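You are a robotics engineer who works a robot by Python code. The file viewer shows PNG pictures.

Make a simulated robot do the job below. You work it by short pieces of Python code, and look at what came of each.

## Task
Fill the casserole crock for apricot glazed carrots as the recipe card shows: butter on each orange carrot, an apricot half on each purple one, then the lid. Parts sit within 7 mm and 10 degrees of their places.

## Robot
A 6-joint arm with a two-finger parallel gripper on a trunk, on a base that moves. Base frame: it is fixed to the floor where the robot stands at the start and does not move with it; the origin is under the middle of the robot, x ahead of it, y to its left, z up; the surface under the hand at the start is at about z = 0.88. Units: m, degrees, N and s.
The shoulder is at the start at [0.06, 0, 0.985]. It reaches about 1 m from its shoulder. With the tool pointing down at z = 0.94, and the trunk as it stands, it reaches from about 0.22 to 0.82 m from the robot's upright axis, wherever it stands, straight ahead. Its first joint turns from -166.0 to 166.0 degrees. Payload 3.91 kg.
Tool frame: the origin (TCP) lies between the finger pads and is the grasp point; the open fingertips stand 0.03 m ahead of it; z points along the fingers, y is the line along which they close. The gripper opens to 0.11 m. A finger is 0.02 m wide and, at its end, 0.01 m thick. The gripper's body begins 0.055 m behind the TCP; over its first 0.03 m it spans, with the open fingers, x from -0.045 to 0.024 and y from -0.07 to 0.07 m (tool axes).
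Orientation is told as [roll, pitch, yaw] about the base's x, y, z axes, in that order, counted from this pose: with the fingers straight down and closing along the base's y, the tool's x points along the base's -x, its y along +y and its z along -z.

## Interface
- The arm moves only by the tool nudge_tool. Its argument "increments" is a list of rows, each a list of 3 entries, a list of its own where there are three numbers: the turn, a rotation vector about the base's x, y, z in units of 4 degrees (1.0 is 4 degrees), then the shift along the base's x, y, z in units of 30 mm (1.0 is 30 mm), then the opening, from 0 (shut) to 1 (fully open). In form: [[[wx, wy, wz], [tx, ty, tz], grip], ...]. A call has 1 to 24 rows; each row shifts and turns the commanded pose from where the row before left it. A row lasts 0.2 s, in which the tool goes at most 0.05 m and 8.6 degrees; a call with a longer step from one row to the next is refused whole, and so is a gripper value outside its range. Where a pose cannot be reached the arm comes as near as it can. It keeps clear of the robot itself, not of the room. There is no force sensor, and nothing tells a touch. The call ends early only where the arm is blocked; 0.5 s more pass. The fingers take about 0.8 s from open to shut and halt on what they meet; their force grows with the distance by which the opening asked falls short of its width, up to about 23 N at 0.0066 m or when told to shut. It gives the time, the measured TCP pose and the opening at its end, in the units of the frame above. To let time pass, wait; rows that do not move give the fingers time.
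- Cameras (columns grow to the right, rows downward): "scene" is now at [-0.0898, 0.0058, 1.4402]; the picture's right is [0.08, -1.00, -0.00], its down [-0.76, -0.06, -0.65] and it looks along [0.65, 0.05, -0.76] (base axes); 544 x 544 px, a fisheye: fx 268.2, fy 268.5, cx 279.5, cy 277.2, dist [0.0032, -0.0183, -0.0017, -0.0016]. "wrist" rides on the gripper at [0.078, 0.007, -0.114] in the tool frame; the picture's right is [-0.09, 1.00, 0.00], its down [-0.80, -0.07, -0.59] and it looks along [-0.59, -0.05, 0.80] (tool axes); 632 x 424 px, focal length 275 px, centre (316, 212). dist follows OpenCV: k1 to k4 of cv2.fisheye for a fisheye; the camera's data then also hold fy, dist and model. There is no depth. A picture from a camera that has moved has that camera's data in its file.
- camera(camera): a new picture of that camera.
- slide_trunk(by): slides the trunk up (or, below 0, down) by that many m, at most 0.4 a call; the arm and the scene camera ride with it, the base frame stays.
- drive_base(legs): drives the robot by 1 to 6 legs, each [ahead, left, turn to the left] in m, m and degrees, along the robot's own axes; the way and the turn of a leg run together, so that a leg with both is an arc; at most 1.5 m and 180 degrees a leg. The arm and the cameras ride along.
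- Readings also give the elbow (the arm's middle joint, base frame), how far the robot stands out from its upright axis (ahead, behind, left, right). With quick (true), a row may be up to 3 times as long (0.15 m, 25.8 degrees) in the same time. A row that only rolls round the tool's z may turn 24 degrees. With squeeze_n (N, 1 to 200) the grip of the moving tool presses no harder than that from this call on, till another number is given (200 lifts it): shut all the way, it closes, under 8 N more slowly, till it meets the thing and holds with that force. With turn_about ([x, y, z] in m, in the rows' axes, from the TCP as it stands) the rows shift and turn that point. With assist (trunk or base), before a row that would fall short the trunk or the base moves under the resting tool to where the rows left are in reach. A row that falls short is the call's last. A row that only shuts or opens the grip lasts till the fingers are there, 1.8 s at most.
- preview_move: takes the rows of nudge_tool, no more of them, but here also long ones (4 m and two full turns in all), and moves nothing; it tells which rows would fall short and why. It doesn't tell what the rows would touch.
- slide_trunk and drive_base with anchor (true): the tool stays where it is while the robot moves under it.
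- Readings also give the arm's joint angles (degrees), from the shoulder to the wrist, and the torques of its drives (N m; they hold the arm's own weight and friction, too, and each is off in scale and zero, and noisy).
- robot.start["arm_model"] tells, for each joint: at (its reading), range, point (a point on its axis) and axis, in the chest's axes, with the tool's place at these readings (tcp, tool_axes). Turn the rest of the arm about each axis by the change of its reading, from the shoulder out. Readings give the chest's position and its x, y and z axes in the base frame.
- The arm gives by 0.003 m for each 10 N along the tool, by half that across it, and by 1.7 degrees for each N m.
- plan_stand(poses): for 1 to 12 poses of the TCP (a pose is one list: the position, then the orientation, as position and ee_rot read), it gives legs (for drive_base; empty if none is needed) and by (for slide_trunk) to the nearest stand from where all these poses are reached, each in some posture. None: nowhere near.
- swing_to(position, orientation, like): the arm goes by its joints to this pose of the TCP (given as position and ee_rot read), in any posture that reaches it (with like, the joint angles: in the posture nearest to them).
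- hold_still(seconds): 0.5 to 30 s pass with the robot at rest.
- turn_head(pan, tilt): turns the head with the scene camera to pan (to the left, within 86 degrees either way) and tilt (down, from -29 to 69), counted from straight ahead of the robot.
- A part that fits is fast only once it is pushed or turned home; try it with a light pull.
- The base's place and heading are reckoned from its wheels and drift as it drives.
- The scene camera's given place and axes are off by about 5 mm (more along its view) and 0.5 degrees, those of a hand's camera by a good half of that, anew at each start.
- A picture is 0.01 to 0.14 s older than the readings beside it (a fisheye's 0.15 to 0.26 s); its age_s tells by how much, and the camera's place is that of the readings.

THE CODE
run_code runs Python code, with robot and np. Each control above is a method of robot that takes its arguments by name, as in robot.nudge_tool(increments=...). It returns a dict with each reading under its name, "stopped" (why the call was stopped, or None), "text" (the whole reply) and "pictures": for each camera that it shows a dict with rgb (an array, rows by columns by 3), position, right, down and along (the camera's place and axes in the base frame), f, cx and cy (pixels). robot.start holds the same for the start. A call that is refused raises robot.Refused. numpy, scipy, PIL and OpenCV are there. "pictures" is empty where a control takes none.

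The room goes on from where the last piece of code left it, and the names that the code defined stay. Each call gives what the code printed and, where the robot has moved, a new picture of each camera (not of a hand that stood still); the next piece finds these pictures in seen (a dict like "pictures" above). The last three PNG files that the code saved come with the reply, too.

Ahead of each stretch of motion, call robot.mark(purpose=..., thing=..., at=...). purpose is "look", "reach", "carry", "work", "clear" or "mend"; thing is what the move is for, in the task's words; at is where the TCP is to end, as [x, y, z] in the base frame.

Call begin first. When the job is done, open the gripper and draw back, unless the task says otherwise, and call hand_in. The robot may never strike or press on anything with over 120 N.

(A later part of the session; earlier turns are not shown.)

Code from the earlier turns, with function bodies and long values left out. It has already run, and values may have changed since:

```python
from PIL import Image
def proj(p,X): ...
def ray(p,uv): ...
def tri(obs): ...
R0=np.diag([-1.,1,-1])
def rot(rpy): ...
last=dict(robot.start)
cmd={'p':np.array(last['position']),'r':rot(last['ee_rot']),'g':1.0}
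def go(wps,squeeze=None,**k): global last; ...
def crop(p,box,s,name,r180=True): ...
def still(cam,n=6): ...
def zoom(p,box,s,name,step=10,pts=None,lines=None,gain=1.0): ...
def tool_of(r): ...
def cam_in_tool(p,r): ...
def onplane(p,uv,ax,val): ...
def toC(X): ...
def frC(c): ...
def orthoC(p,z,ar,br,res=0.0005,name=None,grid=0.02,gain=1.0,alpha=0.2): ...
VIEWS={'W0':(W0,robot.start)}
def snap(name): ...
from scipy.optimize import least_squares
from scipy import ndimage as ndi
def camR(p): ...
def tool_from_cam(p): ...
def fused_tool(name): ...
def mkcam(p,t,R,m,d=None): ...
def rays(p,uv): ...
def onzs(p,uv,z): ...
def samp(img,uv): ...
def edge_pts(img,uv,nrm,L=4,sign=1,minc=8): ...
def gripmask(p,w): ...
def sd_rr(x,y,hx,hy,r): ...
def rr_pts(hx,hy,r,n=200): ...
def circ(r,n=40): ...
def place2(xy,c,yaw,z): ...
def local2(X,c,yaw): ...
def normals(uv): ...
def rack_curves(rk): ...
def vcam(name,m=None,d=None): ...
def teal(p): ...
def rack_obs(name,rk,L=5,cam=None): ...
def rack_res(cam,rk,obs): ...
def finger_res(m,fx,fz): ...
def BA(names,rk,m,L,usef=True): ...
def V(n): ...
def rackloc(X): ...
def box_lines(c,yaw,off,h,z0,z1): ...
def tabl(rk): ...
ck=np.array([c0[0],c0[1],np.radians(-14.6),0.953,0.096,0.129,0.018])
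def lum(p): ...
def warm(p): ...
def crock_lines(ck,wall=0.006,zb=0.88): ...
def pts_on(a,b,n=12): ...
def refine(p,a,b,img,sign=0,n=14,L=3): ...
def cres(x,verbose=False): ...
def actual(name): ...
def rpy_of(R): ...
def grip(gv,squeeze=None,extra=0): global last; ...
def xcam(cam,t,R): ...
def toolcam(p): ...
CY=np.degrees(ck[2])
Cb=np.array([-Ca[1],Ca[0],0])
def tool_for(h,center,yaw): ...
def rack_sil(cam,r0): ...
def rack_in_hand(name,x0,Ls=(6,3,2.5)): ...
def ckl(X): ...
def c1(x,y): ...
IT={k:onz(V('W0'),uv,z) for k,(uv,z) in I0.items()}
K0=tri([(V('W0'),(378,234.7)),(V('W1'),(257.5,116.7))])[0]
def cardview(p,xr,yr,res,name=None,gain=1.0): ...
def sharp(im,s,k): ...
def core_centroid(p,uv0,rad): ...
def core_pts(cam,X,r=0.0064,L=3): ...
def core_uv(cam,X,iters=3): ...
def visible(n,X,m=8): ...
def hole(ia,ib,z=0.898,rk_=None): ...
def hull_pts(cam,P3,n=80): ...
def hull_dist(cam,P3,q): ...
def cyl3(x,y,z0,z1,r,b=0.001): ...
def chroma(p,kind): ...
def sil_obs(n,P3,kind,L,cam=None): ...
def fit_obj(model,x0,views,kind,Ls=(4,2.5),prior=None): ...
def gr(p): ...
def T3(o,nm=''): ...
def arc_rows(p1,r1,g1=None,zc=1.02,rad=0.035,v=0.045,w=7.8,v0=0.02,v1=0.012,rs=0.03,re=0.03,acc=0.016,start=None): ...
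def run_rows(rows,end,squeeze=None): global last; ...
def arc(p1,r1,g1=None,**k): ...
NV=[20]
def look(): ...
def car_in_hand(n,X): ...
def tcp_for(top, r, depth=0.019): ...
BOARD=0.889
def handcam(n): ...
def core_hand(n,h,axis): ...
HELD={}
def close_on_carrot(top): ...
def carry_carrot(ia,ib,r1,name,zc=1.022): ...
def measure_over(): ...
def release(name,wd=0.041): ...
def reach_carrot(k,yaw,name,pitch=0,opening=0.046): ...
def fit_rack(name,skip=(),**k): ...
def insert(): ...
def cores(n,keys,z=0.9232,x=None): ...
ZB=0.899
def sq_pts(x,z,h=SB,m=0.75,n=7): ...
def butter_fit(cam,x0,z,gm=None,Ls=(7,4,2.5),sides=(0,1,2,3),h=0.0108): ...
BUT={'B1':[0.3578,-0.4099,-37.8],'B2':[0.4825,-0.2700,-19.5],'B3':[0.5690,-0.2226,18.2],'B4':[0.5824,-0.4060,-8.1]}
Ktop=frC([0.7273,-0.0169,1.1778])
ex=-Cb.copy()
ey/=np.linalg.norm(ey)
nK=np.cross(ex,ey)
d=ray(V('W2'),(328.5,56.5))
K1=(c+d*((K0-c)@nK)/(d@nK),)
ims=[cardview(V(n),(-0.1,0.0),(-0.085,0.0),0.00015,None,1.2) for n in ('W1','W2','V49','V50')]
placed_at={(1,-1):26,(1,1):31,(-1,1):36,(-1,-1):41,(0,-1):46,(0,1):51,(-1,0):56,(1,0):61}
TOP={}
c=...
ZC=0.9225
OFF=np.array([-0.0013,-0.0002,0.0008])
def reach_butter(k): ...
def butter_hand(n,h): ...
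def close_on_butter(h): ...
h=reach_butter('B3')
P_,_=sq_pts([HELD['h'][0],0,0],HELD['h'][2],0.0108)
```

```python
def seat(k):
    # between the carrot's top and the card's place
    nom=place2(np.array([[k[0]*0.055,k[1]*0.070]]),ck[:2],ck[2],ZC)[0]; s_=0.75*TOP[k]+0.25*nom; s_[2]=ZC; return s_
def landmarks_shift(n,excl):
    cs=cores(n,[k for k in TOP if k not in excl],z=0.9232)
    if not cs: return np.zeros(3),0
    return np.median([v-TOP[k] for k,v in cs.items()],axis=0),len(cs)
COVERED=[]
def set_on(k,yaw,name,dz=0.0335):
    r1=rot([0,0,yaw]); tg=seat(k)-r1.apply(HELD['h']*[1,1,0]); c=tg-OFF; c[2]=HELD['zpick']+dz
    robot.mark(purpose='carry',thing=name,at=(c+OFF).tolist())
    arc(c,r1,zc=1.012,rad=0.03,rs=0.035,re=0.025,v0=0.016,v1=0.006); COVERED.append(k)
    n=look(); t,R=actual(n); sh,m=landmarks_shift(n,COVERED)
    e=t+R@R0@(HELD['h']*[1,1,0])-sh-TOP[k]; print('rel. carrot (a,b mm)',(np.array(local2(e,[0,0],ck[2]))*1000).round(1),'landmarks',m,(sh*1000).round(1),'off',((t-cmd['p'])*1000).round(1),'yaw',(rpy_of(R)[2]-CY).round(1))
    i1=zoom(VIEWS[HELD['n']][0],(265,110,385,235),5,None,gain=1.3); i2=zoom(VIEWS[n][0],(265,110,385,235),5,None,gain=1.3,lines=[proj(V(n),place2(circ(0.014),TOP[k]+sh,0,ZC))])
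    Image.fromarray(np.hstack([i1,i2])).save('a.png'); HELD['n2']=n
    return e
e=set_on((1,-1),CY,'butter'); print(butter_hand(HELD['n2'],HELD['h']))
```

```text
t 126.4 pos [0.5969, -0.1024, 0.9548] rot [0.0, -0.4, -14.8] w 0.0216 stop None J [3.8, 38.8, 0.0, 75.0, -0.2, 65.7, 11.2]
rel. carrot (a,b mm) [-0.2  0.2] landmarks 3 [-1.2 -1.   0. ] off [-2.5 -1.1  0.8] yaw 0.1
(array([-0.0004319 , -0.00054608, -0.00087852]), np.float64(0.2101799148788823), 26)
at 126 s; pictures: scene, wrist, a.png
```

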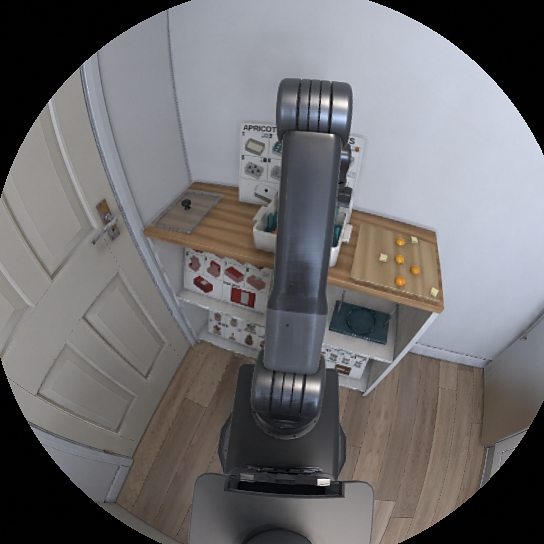

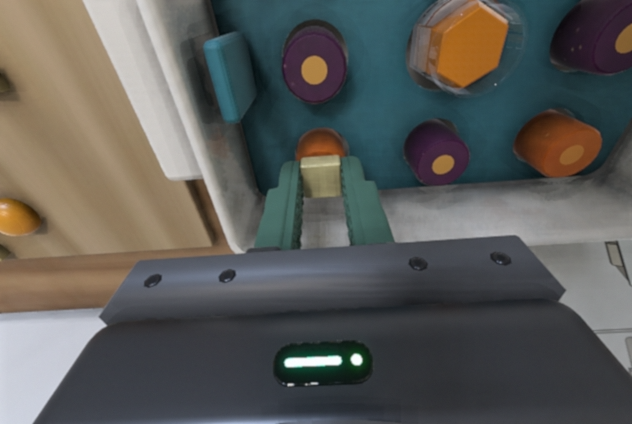

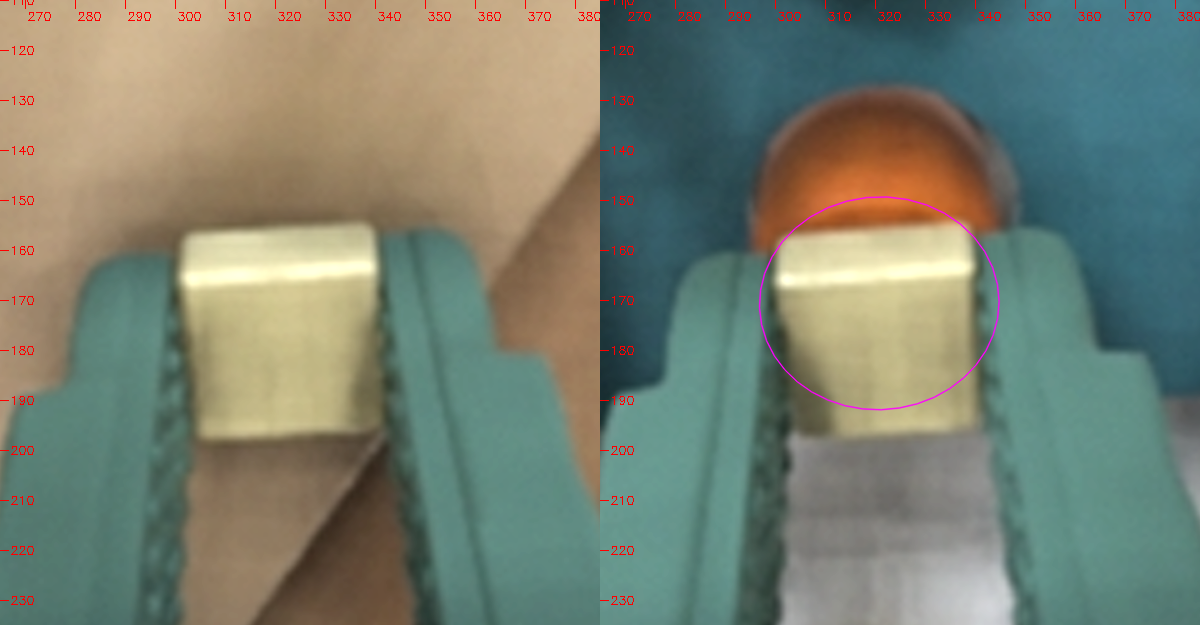

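```python
def release_butter(k):
    n=release('butter',0.034); p,r=VIEWS[n]; sh,m=landmarks_shift(n,COVERED)
    o=butter_fit(V(n),[TOP[k][0],TOP[k][1],ck[2]],ZC+0.01,gripmask(p,r['gripper_width']),Ls=(5,3,2.5))
    e=np.r_[o[0][:2],0]-sh-TOP[k]; print('released: rel. carrot',(np.array(local2(e,[0,0],ck[2]))*1000).round(1),'yaw',(np.degrees(o[0][2])-CY).round(1),o[1:])
    zoom(p,(265,110,385,235),4,'b.png',gain=1.3)
    return np.linalg.norm(e[:2])<0.004 and abs(np.degrees(o[0][2])-CY)<5
if release_butter((1,-1)):
    h=reach_butter('B4'); close_on_butter(h); e=set_on((1,1),CY,'butter')
```

```text
t 127.2 pos [0.5977, -0.1019, 0.9536] rot [0.0, -0.4, -14.8] w 0.0335 stop None J [3.9, 39.0, 0.0, 74.9, -0.2, 65.7, 11.1]
released: rel. carrot [ 0.8 -0.2] yaw -0.2 (np.float64(0.06372136262489028), 28)
t 131.1 pos [0.5819, -0.4056, 0.9218] rot [0.3, -0.2, -8.1] w 0.0367 stop None J [32.2, 54.8, 0.0, 50.8, 0.4, 74.1, -24.2]
B4 in hand frame [  0.4  -1.5 -22. ] dyaw 0.9 (np.float64(0.09049885206110445), 28) off [-0.9  0.8  0.8]
t 133.1 pos [0.5824, -0.4055, 0.9222] rot [0.2, 0.1, -8.2] w 0.0214 stop None J [32.1, 55.0, 0.0, 50.6, 0.1, 74.5, -24.0]
held [ 0.3 -0.1] 0.4 (np.float64(0.14868999182767254), 28)
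t 136.8 pos [0.6348, 0.0358, 0.9552] rot [0.1, 0.0, -14.9] w 0.0215 stop None J [-10.1, 42.3, 0.0, 68.6, 0.0, 69.0, 24.9]
rel. carrot (a,b mm) [0.5 0.7] landmarks 3 [-0.4  0.3  0. ] off [-0.4  0.5  1.8] yaw 0.0
at 137 s; pictures: scene, wrist, b.png, a.png
```

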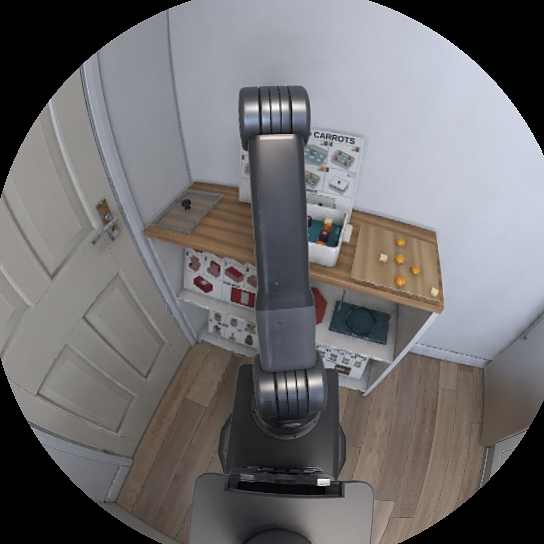

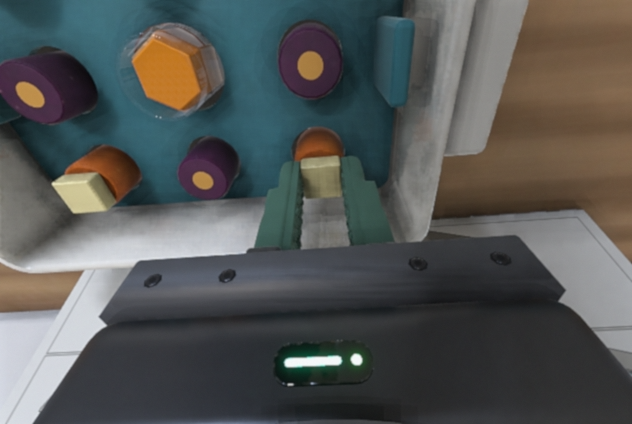

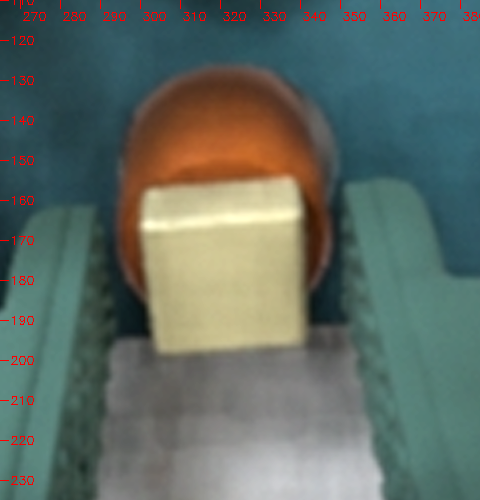

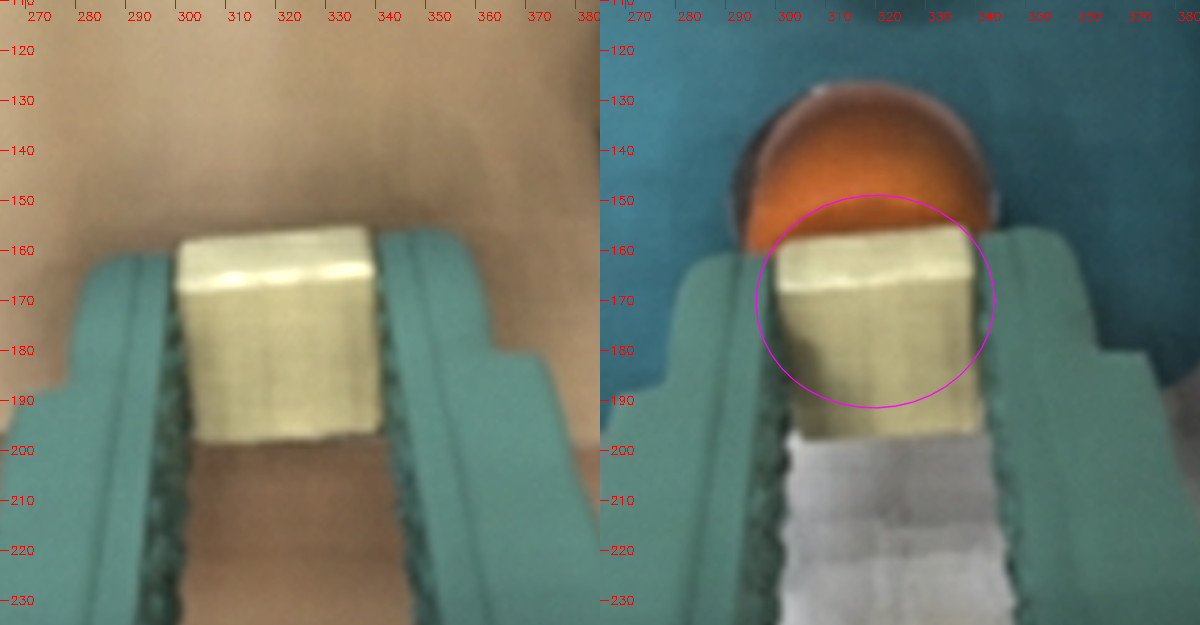

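```python
if release_butter((1,1)):
    h=reach_butter('B2'); close_on_butter(h); e=set_on((-1,1),CY,'butter')
```

```text
t 138.4 pos [0.6352, 0.0337, 0.9538] rot [0.1, 0.0, -14.8] w 0.0335 stop None J [-9.9, 42.4, 0.0, 68.7, 0.0, 68.8, 24.7]
released: rel. carrot [1.1 0.9] yaw -0.1 (np.float64(0.0789698608220403), 28)
t 142.2 pos [0.4835, -0.2685, 0.9207] rot [-0.1, -0.2, -19.6] w 0.0346 stop None J [24.9, 36.5, 0.0, 85.6, 0.0, 57.7, -5.3]
B2 in hand frame [ -0.7  -1.7 -21.9] dyaw -0.2 (np.float64(0.07388204593505691), 24) off [-0.3  1.7  0.7]
t 144.0 pos [0.4837, -0.2684, 0.9207] rot [0.0, 0.1, -19.6] w 0.0218 stop None J [24.9, 36.6, 0.0, 85.3, 0.1, 58.1, -5.4]
held [ 0.6 -0.5] 0.9 (np.float64(0.17192220039325898), 28)
t 148.0 pos [0.5269, 0.0619, 0.955] rot [-0.2, -0.1, -14.9] w 0.0218 stop None J [-15.7, 30.5, 0.0, 88.8, -0.3, 60.6, 30.7]
rel. carrot (a,b mm) [-0.6 -0.6] landmarks 2 [-0.3  0.8  0. ] off [-2.  -0.1  1.1] yaw -0.0
at 148 s; pictures: scene, wrist, b.png, a.png
```

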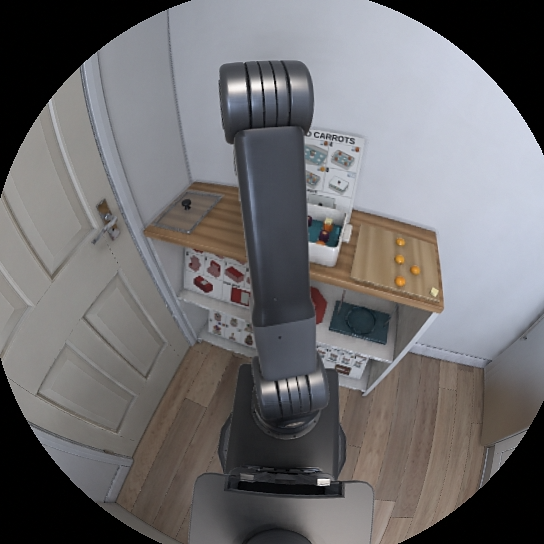

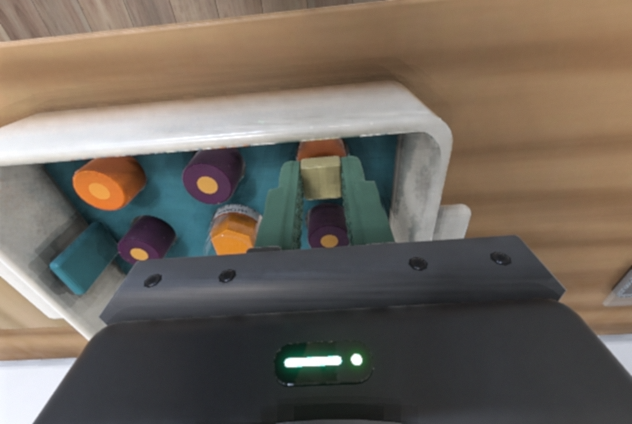

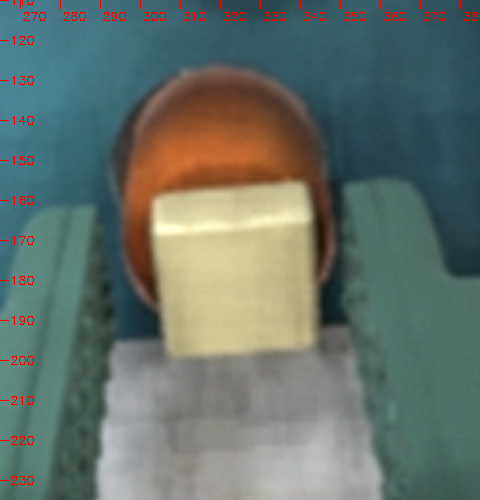

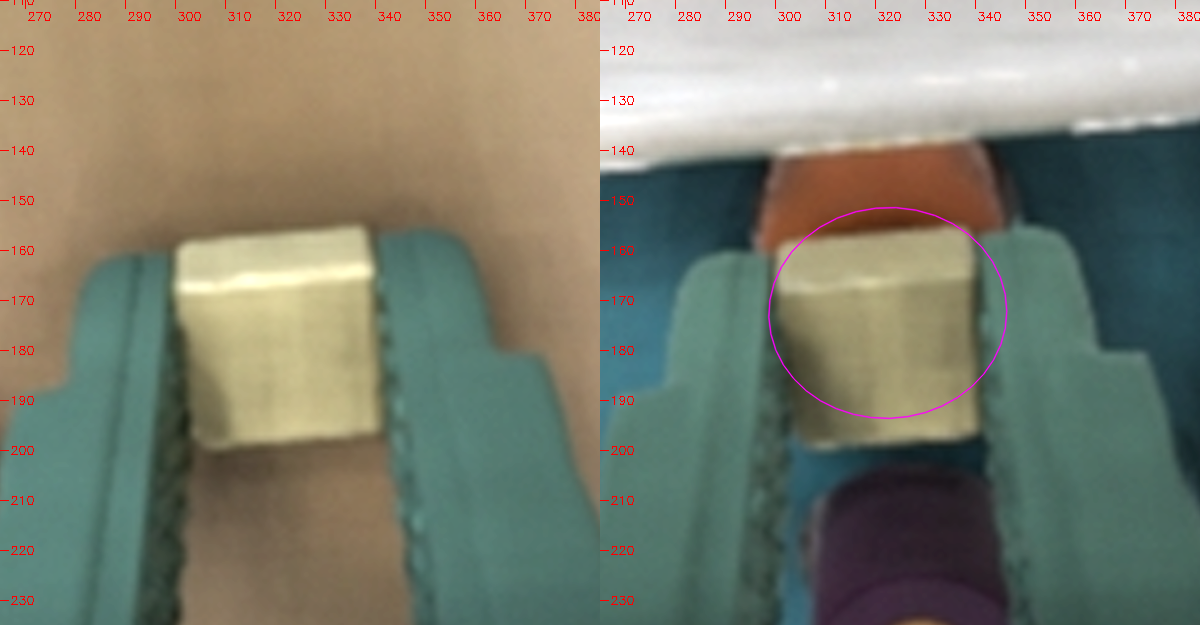

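```python
if release_butter((-1,1)):
    h=reach_butter('B1'); close_on_butter(h); e=set_on((-1,-1),CY,'butter')
```

```text
t 148.8 pos [0.5269, 0.062, 0.9547] rot [-0.2, -0.1, -14.9] w 0.0336 stop None J [-15.7, 30.6, 0.0, 88.8, -0.3, 60.6, 30.8]
released: rel. carrot [-0.3 -1.3] yaw -0.4 (np.float64(0.09801061885332096), 28)
t 153.2 pos [0.358, -0.4098, 0.9218] rot [0.3, -0.3, -38.0] w 0.0358 stop None J [46.7, 37.1, 0.0, 84.3, 0.3, 58.3, -8.8]
B1 in hand frame [ -0.2  -0.8 -22.8] dyaw 0.3 (np.float64(0.08405820240373063), 27) off [-0.8  0.3  1.7]
t 155.4 pos [0.3579, -0.4097, 0.9221] rot [0.0, -0.2, -38.0] w 0.0216 stop None J [46.6, 37.1, 0.0, 84.3, 0.1, 58.3, -8.7]
held [ 0.3 -0.5] 0.2 (np.float64(0.176483846948231), 28)
t 158.7 pos [0.491, -0.0702, 0.9555] rot [-0.1, -0.3, -15.0] w 0.0218 stop None J [0.6, 26.8, 0.0, 94.7, -0.3, 58.1, 14.5]
rel. carrot (a,b mm) [1.3 1.4] landmarks 2 [-1.6 -0.6  0. ] off [-1.   0.5  1.8] yaw -0.1
at 159 s; pictures: scene, wrist, b.png, a.png
```

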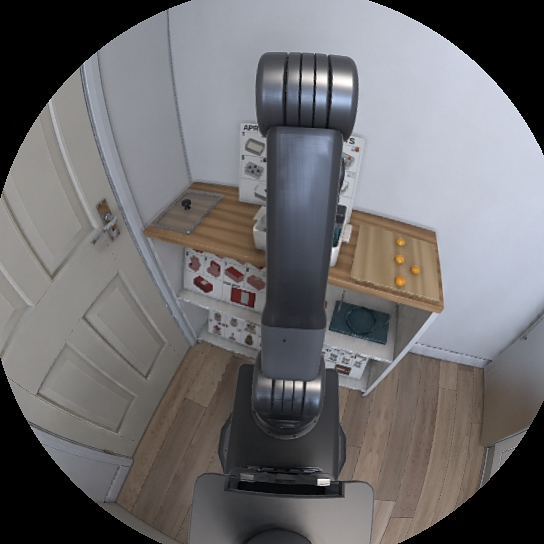

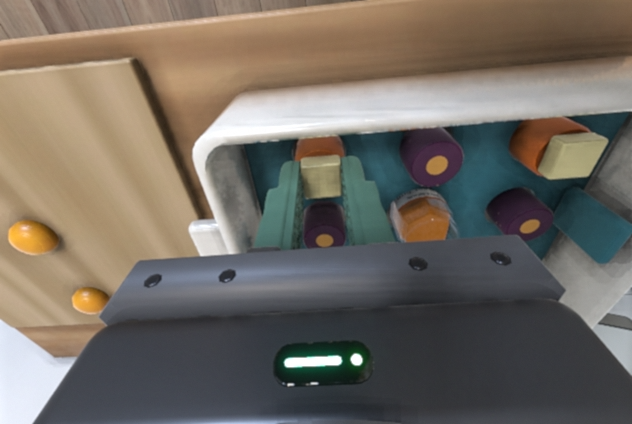

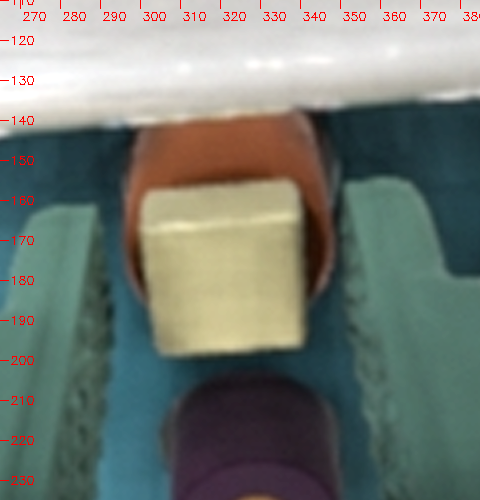

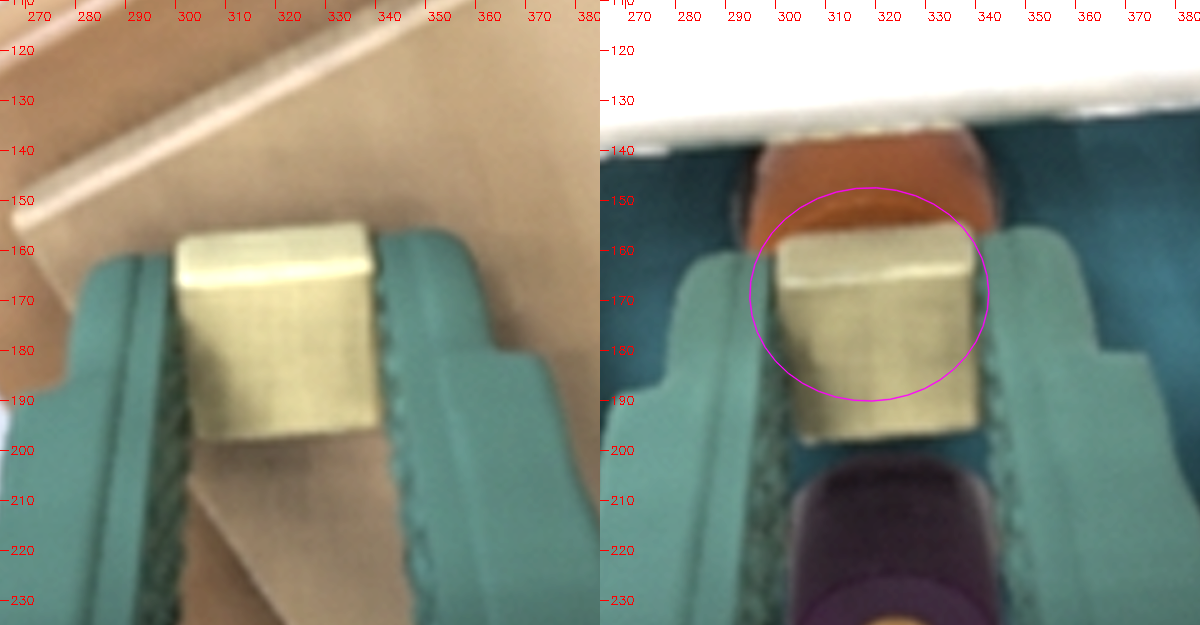

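```python
print(release_butter((-1,-1)))
APR={'A1':IT['A1'][:2],'A2':IT['A2'][:2],'A3':IT['A3'][:2],'A4':IT['A4'][:2]}
def apr3(x,y,r,zc,hu,hd,pu=2.0):
    out=[]
    for t in np.linspace(0,np.pi/2,9):
        out.append(place2(circ(max(r*np.cos(t)**(2/pu),1e-4),40),[x,y],0,zc+hu*np.sin(t)**(2/pu)))
    for t in np.linspace(0.15,np.pi/2,6):
        out.append(place2(circ(max(r*np.cos(t),1e-4),40),[x,y],0,zc-hd*np.sin(t)))
    return np.vstack(out)
def views_of(X,m=30):
    out=[]
    for n in VIEWS:
        if all(visible(n,X+d,4) for d in np.array([[0.018,0,0],[-0.018,0,0],[0,0.018,0],[0,-0.018,0],[0,0,0.012]])) and np.linalg.norm(V(n)['position']-X)<0.33: out.append(n)
    return out
AF={}
for k,xy in APR.items():
    vs=views_of(np.r_[xy,0.897]); vs=vs[::max(1,len(vs)//8)]
    x,e,ob=fit_obj(lambda x:apr3(*x),[xy[0]-0.001,xy[1]+0.001,0.016,0.896,0.009,0.006],vs,'A',Ls=(6,3,2.5)); AF[k]=(x,vs,ob); print(k,vs,x.round(4),round(e,2))
x,vs,ob=AF['A3']; ims=[]
for n in vs[:8]:
    uv=proj(V(n),np.r_[x[:2],0.897]); ims.append(zoom(VIEWS[n][0],(round(uv[0])-45,round(uv[1])-45,round(uv[0])+45,round(uv[1])+45),4,None,step=1000,lines=[hull_pts(V(n),apr3(*x))]))
while len(ims)<8: ims.append(ims[0]*0)
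Image.fromarray(np.vstack([np.hstack(ims[:4]),np.hstack(ims[4:])])).save('a.png')
```

```text
t 160.1 pos [0.4915, -0.0718, 0.9544] rot [-0.1, -0.3, -15.0] w 0.0335 stop None J [0.8, 26.9, 0.0, 94.8, -0.2, 58.0, 14.3]
released: rel. carrot [1.6 1.4] yaw 0.3 (np.float64(0.10651108022248328), 28)
True
A1 ['V38', 'V74', 'V75'] [ 0.3945 -0.3048  0.0163  0.8897  0.013   0.0118] 0.63
A2 ['W10', 'W11', 'W12', 'V27', 'V28', 'V52', 'V53', 'V70', 'V71'] [ 0.4411 -0.3689  0.0159  0.8925  0.0109  0.0127] 0.72
A3 ['W10', 'W11', 'W12', 'V27', 'V28', 'V39', 'V42', 'V43', 'V47', 'V48', 'V52', 'V53'] [ 4.821e-01 -3.249e-01  1.610e-02  8.896e-01  1.530e-02  4.000e-04] 0.8
A4 ['V22', 'V23', 'V32', 'V33', 'V47', 'V48', 'V58', 'V62', 'V63', 'V66', 'V67'] [ 0.5658 -0.3498  0.016   0.8918  0.0124  0.0094] 0.74
at 160 s; pictures: scene, wrist, b.png, a.png
```

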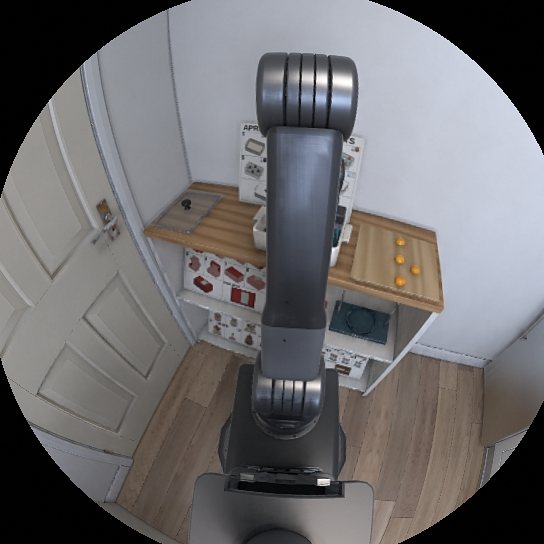

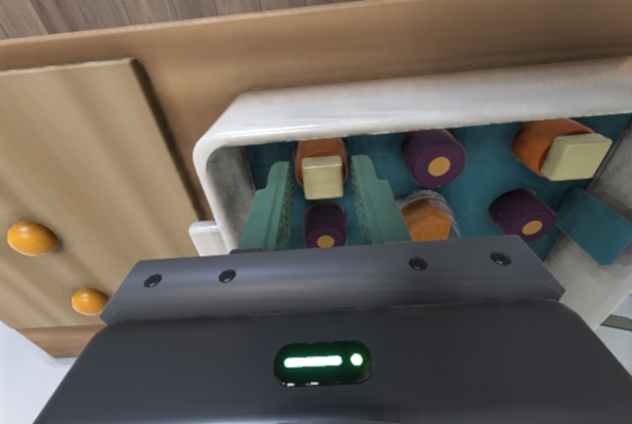

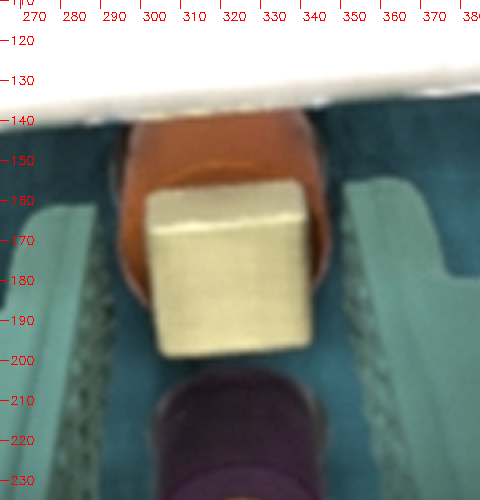

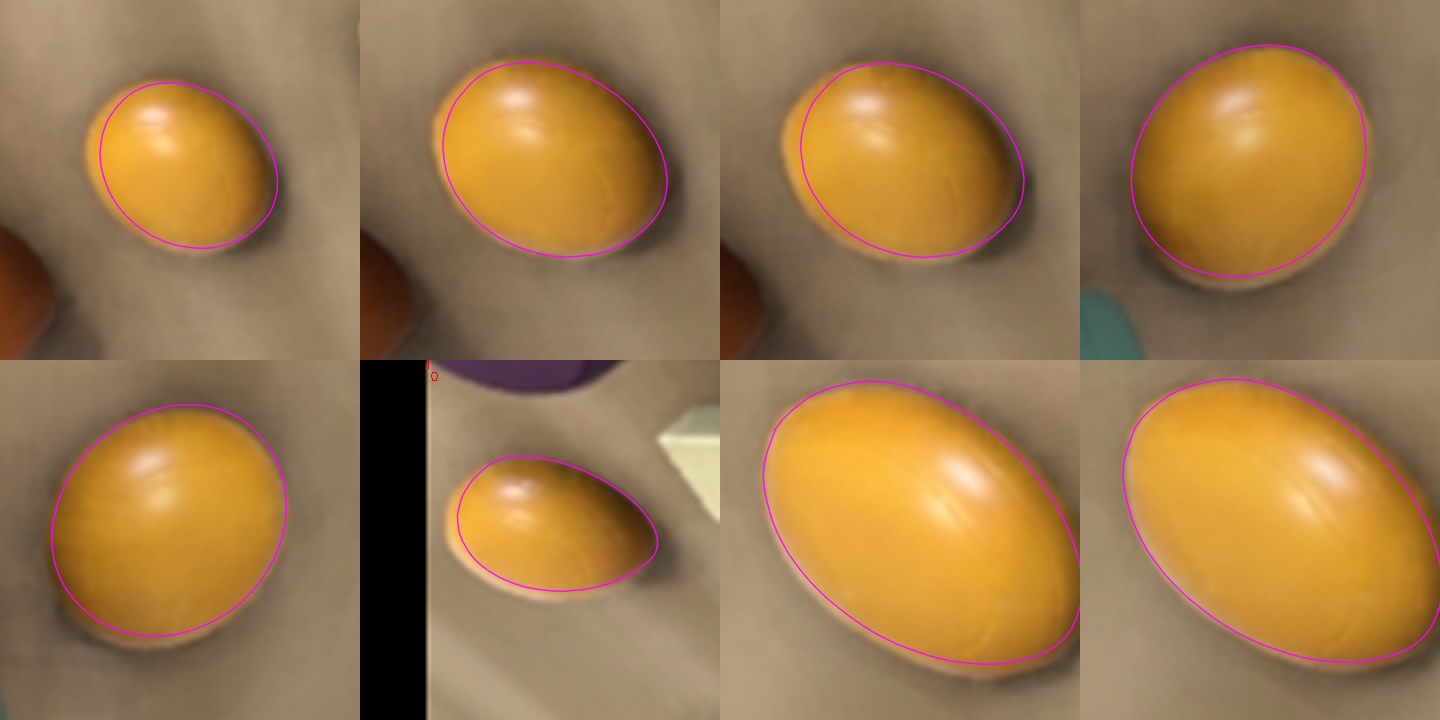

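```python
def color_edge(p,uv,nr,L):
    f=np.log(p['rgb'].astype(float)+12); s=np.arange(-L,L+0.01,0.25); Q=uv[:,None,:]+s[None,:,None]*nr[:,None,:]
    v=np.stack([samp(f[...,c],Q) for c in range(3)],-1)
    sig=(v[...,0]-v[...,1])*2.0+(v[...,0]-v[...,2])*0.3
    bg=sig[:,-4:].mean(1); fg=sig[:,:6].mean(1)
    g=np.linalg.norm(ndi.gaussian_filter1d(v,2.5,axis=1,order=1,mode='nearest')*[1.5,1,0.3],axis=2)+np.maximum(0,-ndi.gaussian_filter1d(sig,2.5,axis=1,order=1,mode='nearest'))*1.0
    i=g.argmax(1); ok=(i>1)&(i<len(s)-2)&(fg-bg>0.15); return uv+s[i][:,None]*nr,ok
def sil_obs(n,P3,kind,L,cam=None):
    p,r=VIEWS[n]; cam=cam or V(n); uv=hull_pts(cam,P3)[:-1]; nr=normals(uv); q,ok=color_edge(p,uv,nr,L)
    ii=np.clip(np.round(q).astype(int),0,[631,423]); ok&=~gripmask(p,r.get('gripper_width',0.11))[ii[:,1],ii[:,0]]; ok&=(q[:,0]>L)&(q[:,0]<631-L)&(q[:,1]>L); return q[ok]
def dome(x,y,r,zc,hu): return np.vstack([apr3(x,y,r,zc,hu,0.0001),place2(circ(r-0.0003,40),[x,y],0,BOARD)])
vs=AF['A3'][1]
# shape with a free shift per view
sh=np.array([0.0165,0.892,0.013]); cs={n:AF['A3'][0][:2].copy() for n in vs}
for L in (6,4,3):
    ob={n:sil_obs(n,dome(*cs[n],*sh),'A',L) for n in vs}; cams={n:V(n) for n in vs}
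    def f(y):
        c=y[3:].reshape(-1,2); return np.concatenate([hull_dist(cams[n],dome(*c[i],*y[:3]),ob[n]) for i,n in enumerate(vs)]+[((c-c.mean(0))/0.0007).ravel()])
    s=least_squares(f,np.r_[sh,np.concatenate([cs[n] for n in vs])],loss='soft_l1',f_scale=0.4,x_scale=1e-3,max_nfev=15); sh=s.x[:3]; cs={n:s.x[3+2*i:5+2*i] for i,n in enumerate(vs)}
print(sh,np.median(np.abs(s.fun)),np.mean(list(cs.values()),0))
ims=[]
for n in vs[:8]:
    uv=proj(V(n),np.r_[cs[n],0.897]); ims.append(zoom(VIEWS[n][0],(round(uv[0])-45,round(uv[1])-45,round(uv[0])+45,round(uv[1])+45),4,None,step=1000,lines=[hull_pts(V(n),dome(*cs[n],*sh))]))
Image.fromarray(np.vstack([np.hstack(ims[:4]),np.hstack(ims[4:])])).save('a.png')
for k in APR:
    res_=[]
    for n in AF[k][1]:
        x,e,ob=fit_obj(lambda x:dome(*x,*sh),AF[k][0][:2],[n],'A',Ls=(6,3)); res_.append(x)
    APR[k]=np.median(res_,0); print(k,APR[k].round(4),toC(np.r_[APR[k],0]).round(4),(np.std(res_,0)*1000).round(1))
```

```text
[0.01638039 0.89202189 0.0129118 ] 0.25009132189001093 [ 0.48213119 -0.3252064 ]
A1 [ 0.3936 -0.3051] [ 0.454  -0.2048  0.    ] [0.3 0.7]
A2 [ 0.4415 -0.3689] [ 0.5154 -0.2556  0.    ] [0.7 0.6]
A3 [ 0.4824 -0.3251] [ 0.5449 -0.2035  0.    ] [0.6 0.9]
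A4 [ 0.5664 -0.3495] [ 0.6323 -0.2076  0.    ] [0.6 0.7]
at 160 s; pictures: a.png
```

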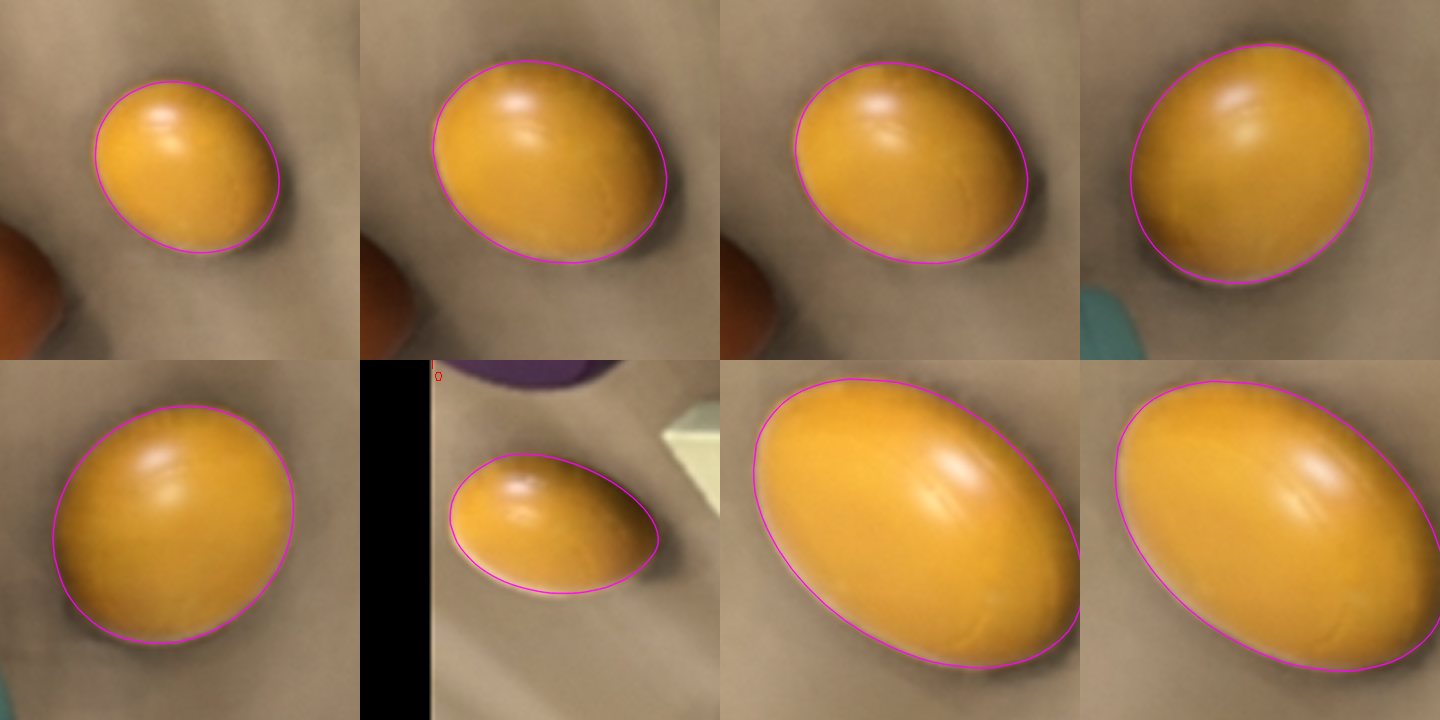

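```python
SH=sh.copy()
def apr_fit(n,xy,dz=0.0):
    x,e,ob=fit_obj(lambda x:dome(*x,*SH)+[0,0,dz],xy,[n],'A',Ls=(6,3)); return x,e,len(ob[n])
def reach_apr(k,yaw):
    g=np.r_[APR[k],BOARD+0.001+0.03]; r1=rot([0,0,yaw])
    robot.mark(purpose='reach',thing='apricot half',at=g.tolist())
    arc(g-OFF-[0,0,0.0003],r1,0.046/0.11,zc=1.005,rs=0.035,re=0.03,v1=0.008)
    n=look(); t,R=actual(n); x,e,m=apr_fit(n,APR[k]); h=(R@R0).T@(np.r_[x,BOARD]-t)
    print(k,'in hand frame',(h*1000).round(1),round(e,2),m,'off',((t-cmd['p'])*1000).round(1))
    assert abs(h[0])<0.004 and abs(h[1])<0.004
    return h
def close_on_apr(h):
    grip(0.0,6); n=look(); t,R=actual(n); x,e,m=apr_fit(n,(t+R@R0@(h*[1,0,1]))[:2]); h2=(R@R0).T@(np.r_[x,BOARD]-t); print('held',(h2*1000).round(1),round(e,2),m)
    assert 0.029<last['gripper_width']<0.036
    HELD.clear(); HELD.update(h=np.r_[(h2[0]+h[0])/2,0,h2[2]],n=n,zpick=cmd['p'][2])
    zoom(VIEWS[n][0],(265,110,385,235),5,'c.png',gain=1.2,lines=[hull_pts(V(n),dome(*x,*SH))])
h=reach_apr('A4',-15); close_on_apr(h)
```

```text
t 163.6 pos [0.5664, -0.3511, 0.92] rot [0.2, -0.2, -14.9] w 0.0456 stop None J [28.7, 49.2, 0.0, 62.0, 0.4, 68.6, -13.9]
A4 in hand frame [ -1.   -0.4 -30.6] 0.25 79 off [-0.8 -1.   0.7]
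t 165.6 pos [0.5677, -0.3507, 0.9208] rot [0.1, 0.1, -15.2] w 0.032 stop None J [28.5, 49.3, 0.0, 61.8, 0.1, 68.9, -13.3]
held [ -0.8  -0.3 -32. ] 0.22 45
at 166 s; pictures: scene, wrist, c.png
```

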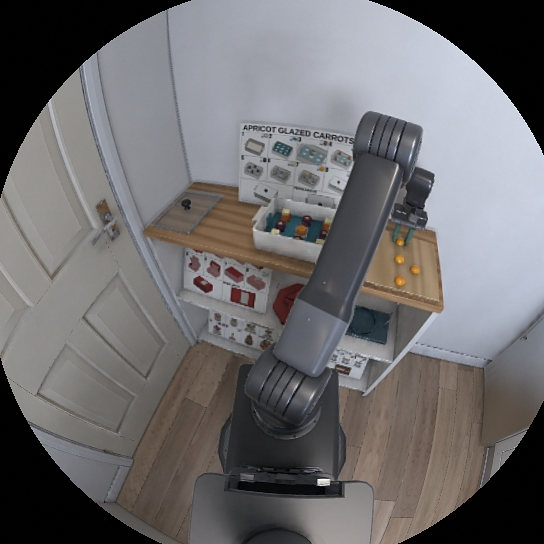

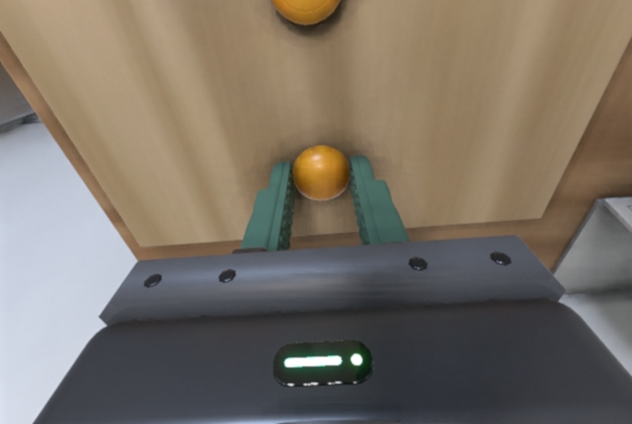

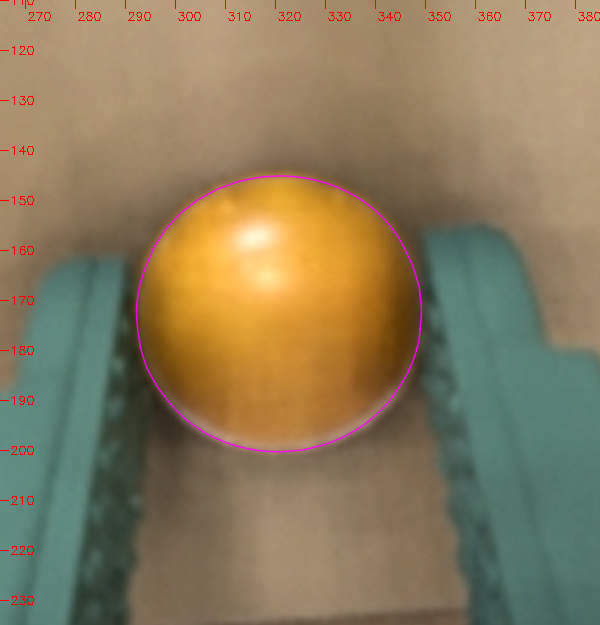

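```python
robot.mark(purpose='carry',thing='apricot half',at=(seat((1,0))+[0,0,0.031]).tolist())
go([(cmd['p']+[0,0,0.02],None,None,0.01)]); n=look(); t,R=actual(n)
dz=t[2]+HELD['h'][2]-BOARD; x,e,m=apr_fit(n,t[:2],dz); h2=(R@R0).T@(np.r_[x,BOARD+dz]-t); print((h2*1000).round(1),e,m)
i1=zoom(VIEWS[HELD['n']][0],(265,110,385,235),5,None,gain=1.2); i2=zoom(VIEWS[n][0],(265,110,385,235),5,None,gain=1.2); Image.fromarray(np.hstack([i1,i2])).save('c.png')
if last['gripper_width']>0.0308 and np.linalg.norm(h2[:2]-HELD['h'][:2])<0.0015 and e<0.5:
    e=set_on((1,0),CY,'apricot half')
```

```text
t 166.6 pos [0.5669, -0.3503, 0.9393] rot [0.1, 0.0, -15.2] w 0.032 stop None J [28.6, 48.0, 0.0, 60.9, 0.1, 71.1, -13.4]
[ -1.3  -0.2 -32. ] 0.6633807153847897 45
at 167 s; pictures: scene, wrist, c.png
```

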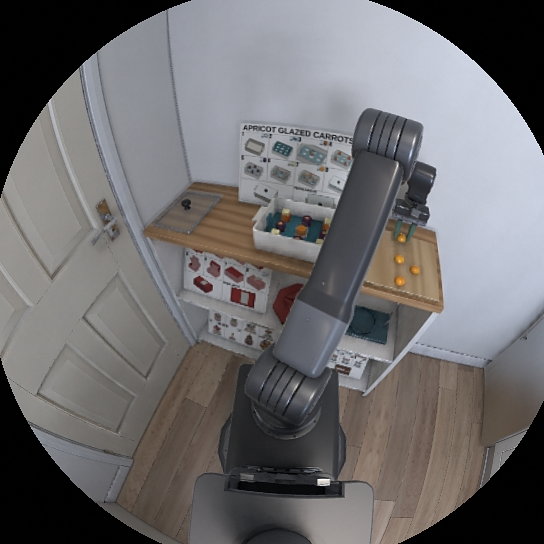

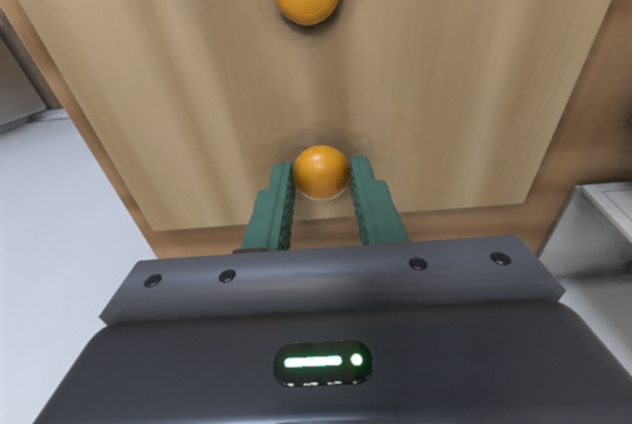

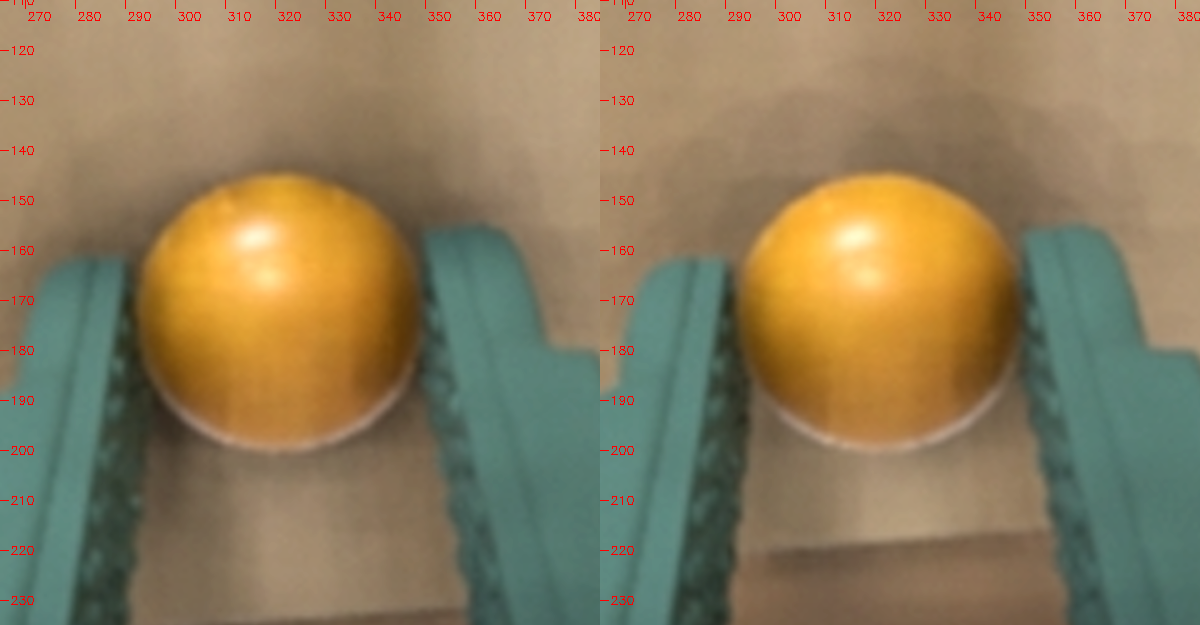

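```python
e=set_on((1,0),CY,'apricot half')
```

```text
t 169.7 pos [0.6194, -0.0319, 0.9557] rot [0.1, 0.0, -15.2] w 0.032 stop None J [-3.4, 40.4, 0.0, 72.1, 0.1, 67.4, 18.6]
rel. carrot (a,b mm) [0.1 2.2] landmarks 2 [0.4 0.4 0. ] off [0.3 2.1 3.3] yaw -0.3
at 170 s; pictures: scene, wrist, a.png
```

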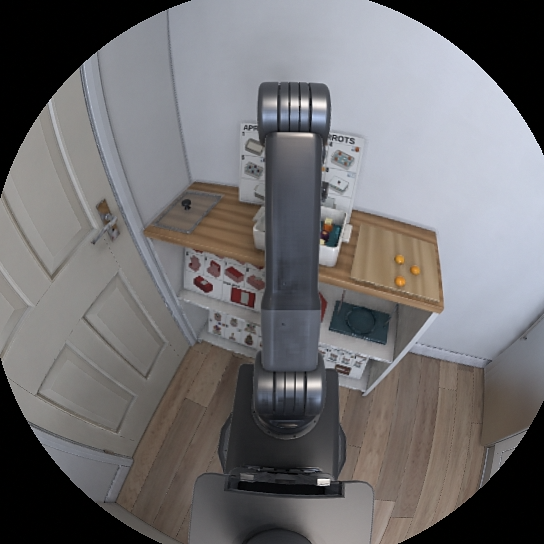

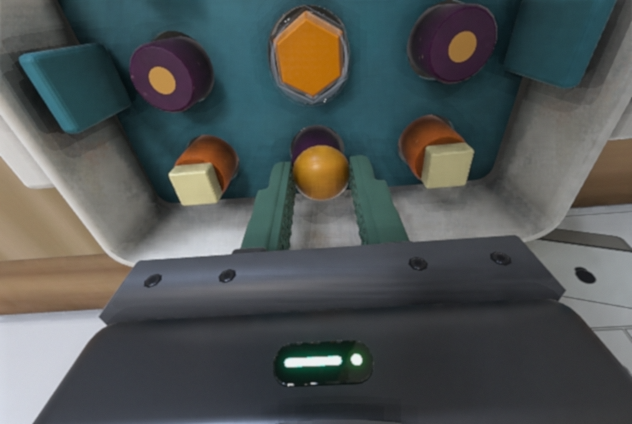

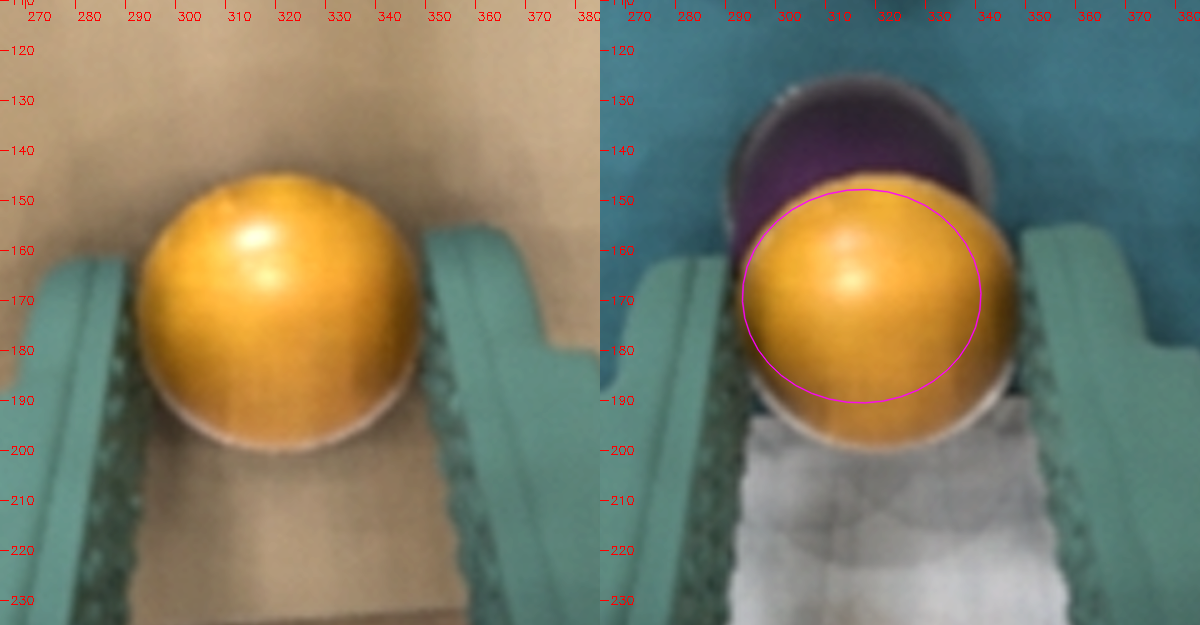

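```python
print(last['joint torques'])
def release_apr(k):
    n=release('apricot half',0.043); sh_,m=landmarks_shift(n,COVERED)
    x,e,mm=apr_fit(n,TOP[k][:2],ZC-BOARD); d=np.r_[x,0]-sh_-TOP[k]
    print('released: rel. carrot',(np.array(local2(d,[0,0],ck[2]))*1000).round(1),'in crock',ckl(np.r_[x,0]-sh_)[:2],round(e,2),mm,m)
    zoom(VIEWS[n][0],(265,110,385,235),4,'b.png',gain=1.3,lines=[hull_pts(V(n),dome(*x,*SH)+[0,0,ZC-BOARD])])
    return np.linalg.norm(d[:2])<0.0045
if release_apr((1,0)):
    h=reach_apr('A1',-15); close_on_apr(h); e=set_on((-1,0),CY,'apricot half')
```

```text
[0.54, -20.66, -0.51, -7.51, -1.0, -0.05, -0.11]
t 171.0 pos [0.6186, -0.0335, 0.9542] rot [0.0, 0.1, -15.3] w 0.0426 stop None J [-3.3, 40.4, 0.0, 72.1, 0.1, 67.4, 18.5]
released: rel. carrot [0.8 2. ] in crock [0.0582 0.0018] 1.1 62 2
t 175.5 pos [0.394, -0.3048, 0.9199] rot [0.0, -0.1, -15.2] w 0.0481 stop None J [34.1, 31.7, 0.0, 94.1, 0.1, 54.0, -19.0]
A1 in hand frame [  0.   -1.6 -31.3] 0.22 79 off [-0.6  0.1  1.4]
t 176.9 pos [0.3953, -0.3058, 0.9205] rot [0.2, 0.1, -15.2] w 0.032 stop None J [34.1, 31.9, 0.0, 93.8, 0.1, 54.4, -19.0]
held [ -0.1  -0.2 -31.1] 0.23 45
t 180.0 pos [0.5098, -0.004, 0.9544] rot [0.0, -0.2, -15.2] w 0.0318 stop None J [-7.8, 28.4, 0.0, 92.6, -0.1, 58.8, 23.0]
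rel. carrot (a,b mm) [-1.9  1.3] landmarks 0 [0. 0. 0.] off [-2.1  1.2  2.1] yaw -0.3
at 180 s; pictures: scene, wrist, b.png, c.png, a.png
```

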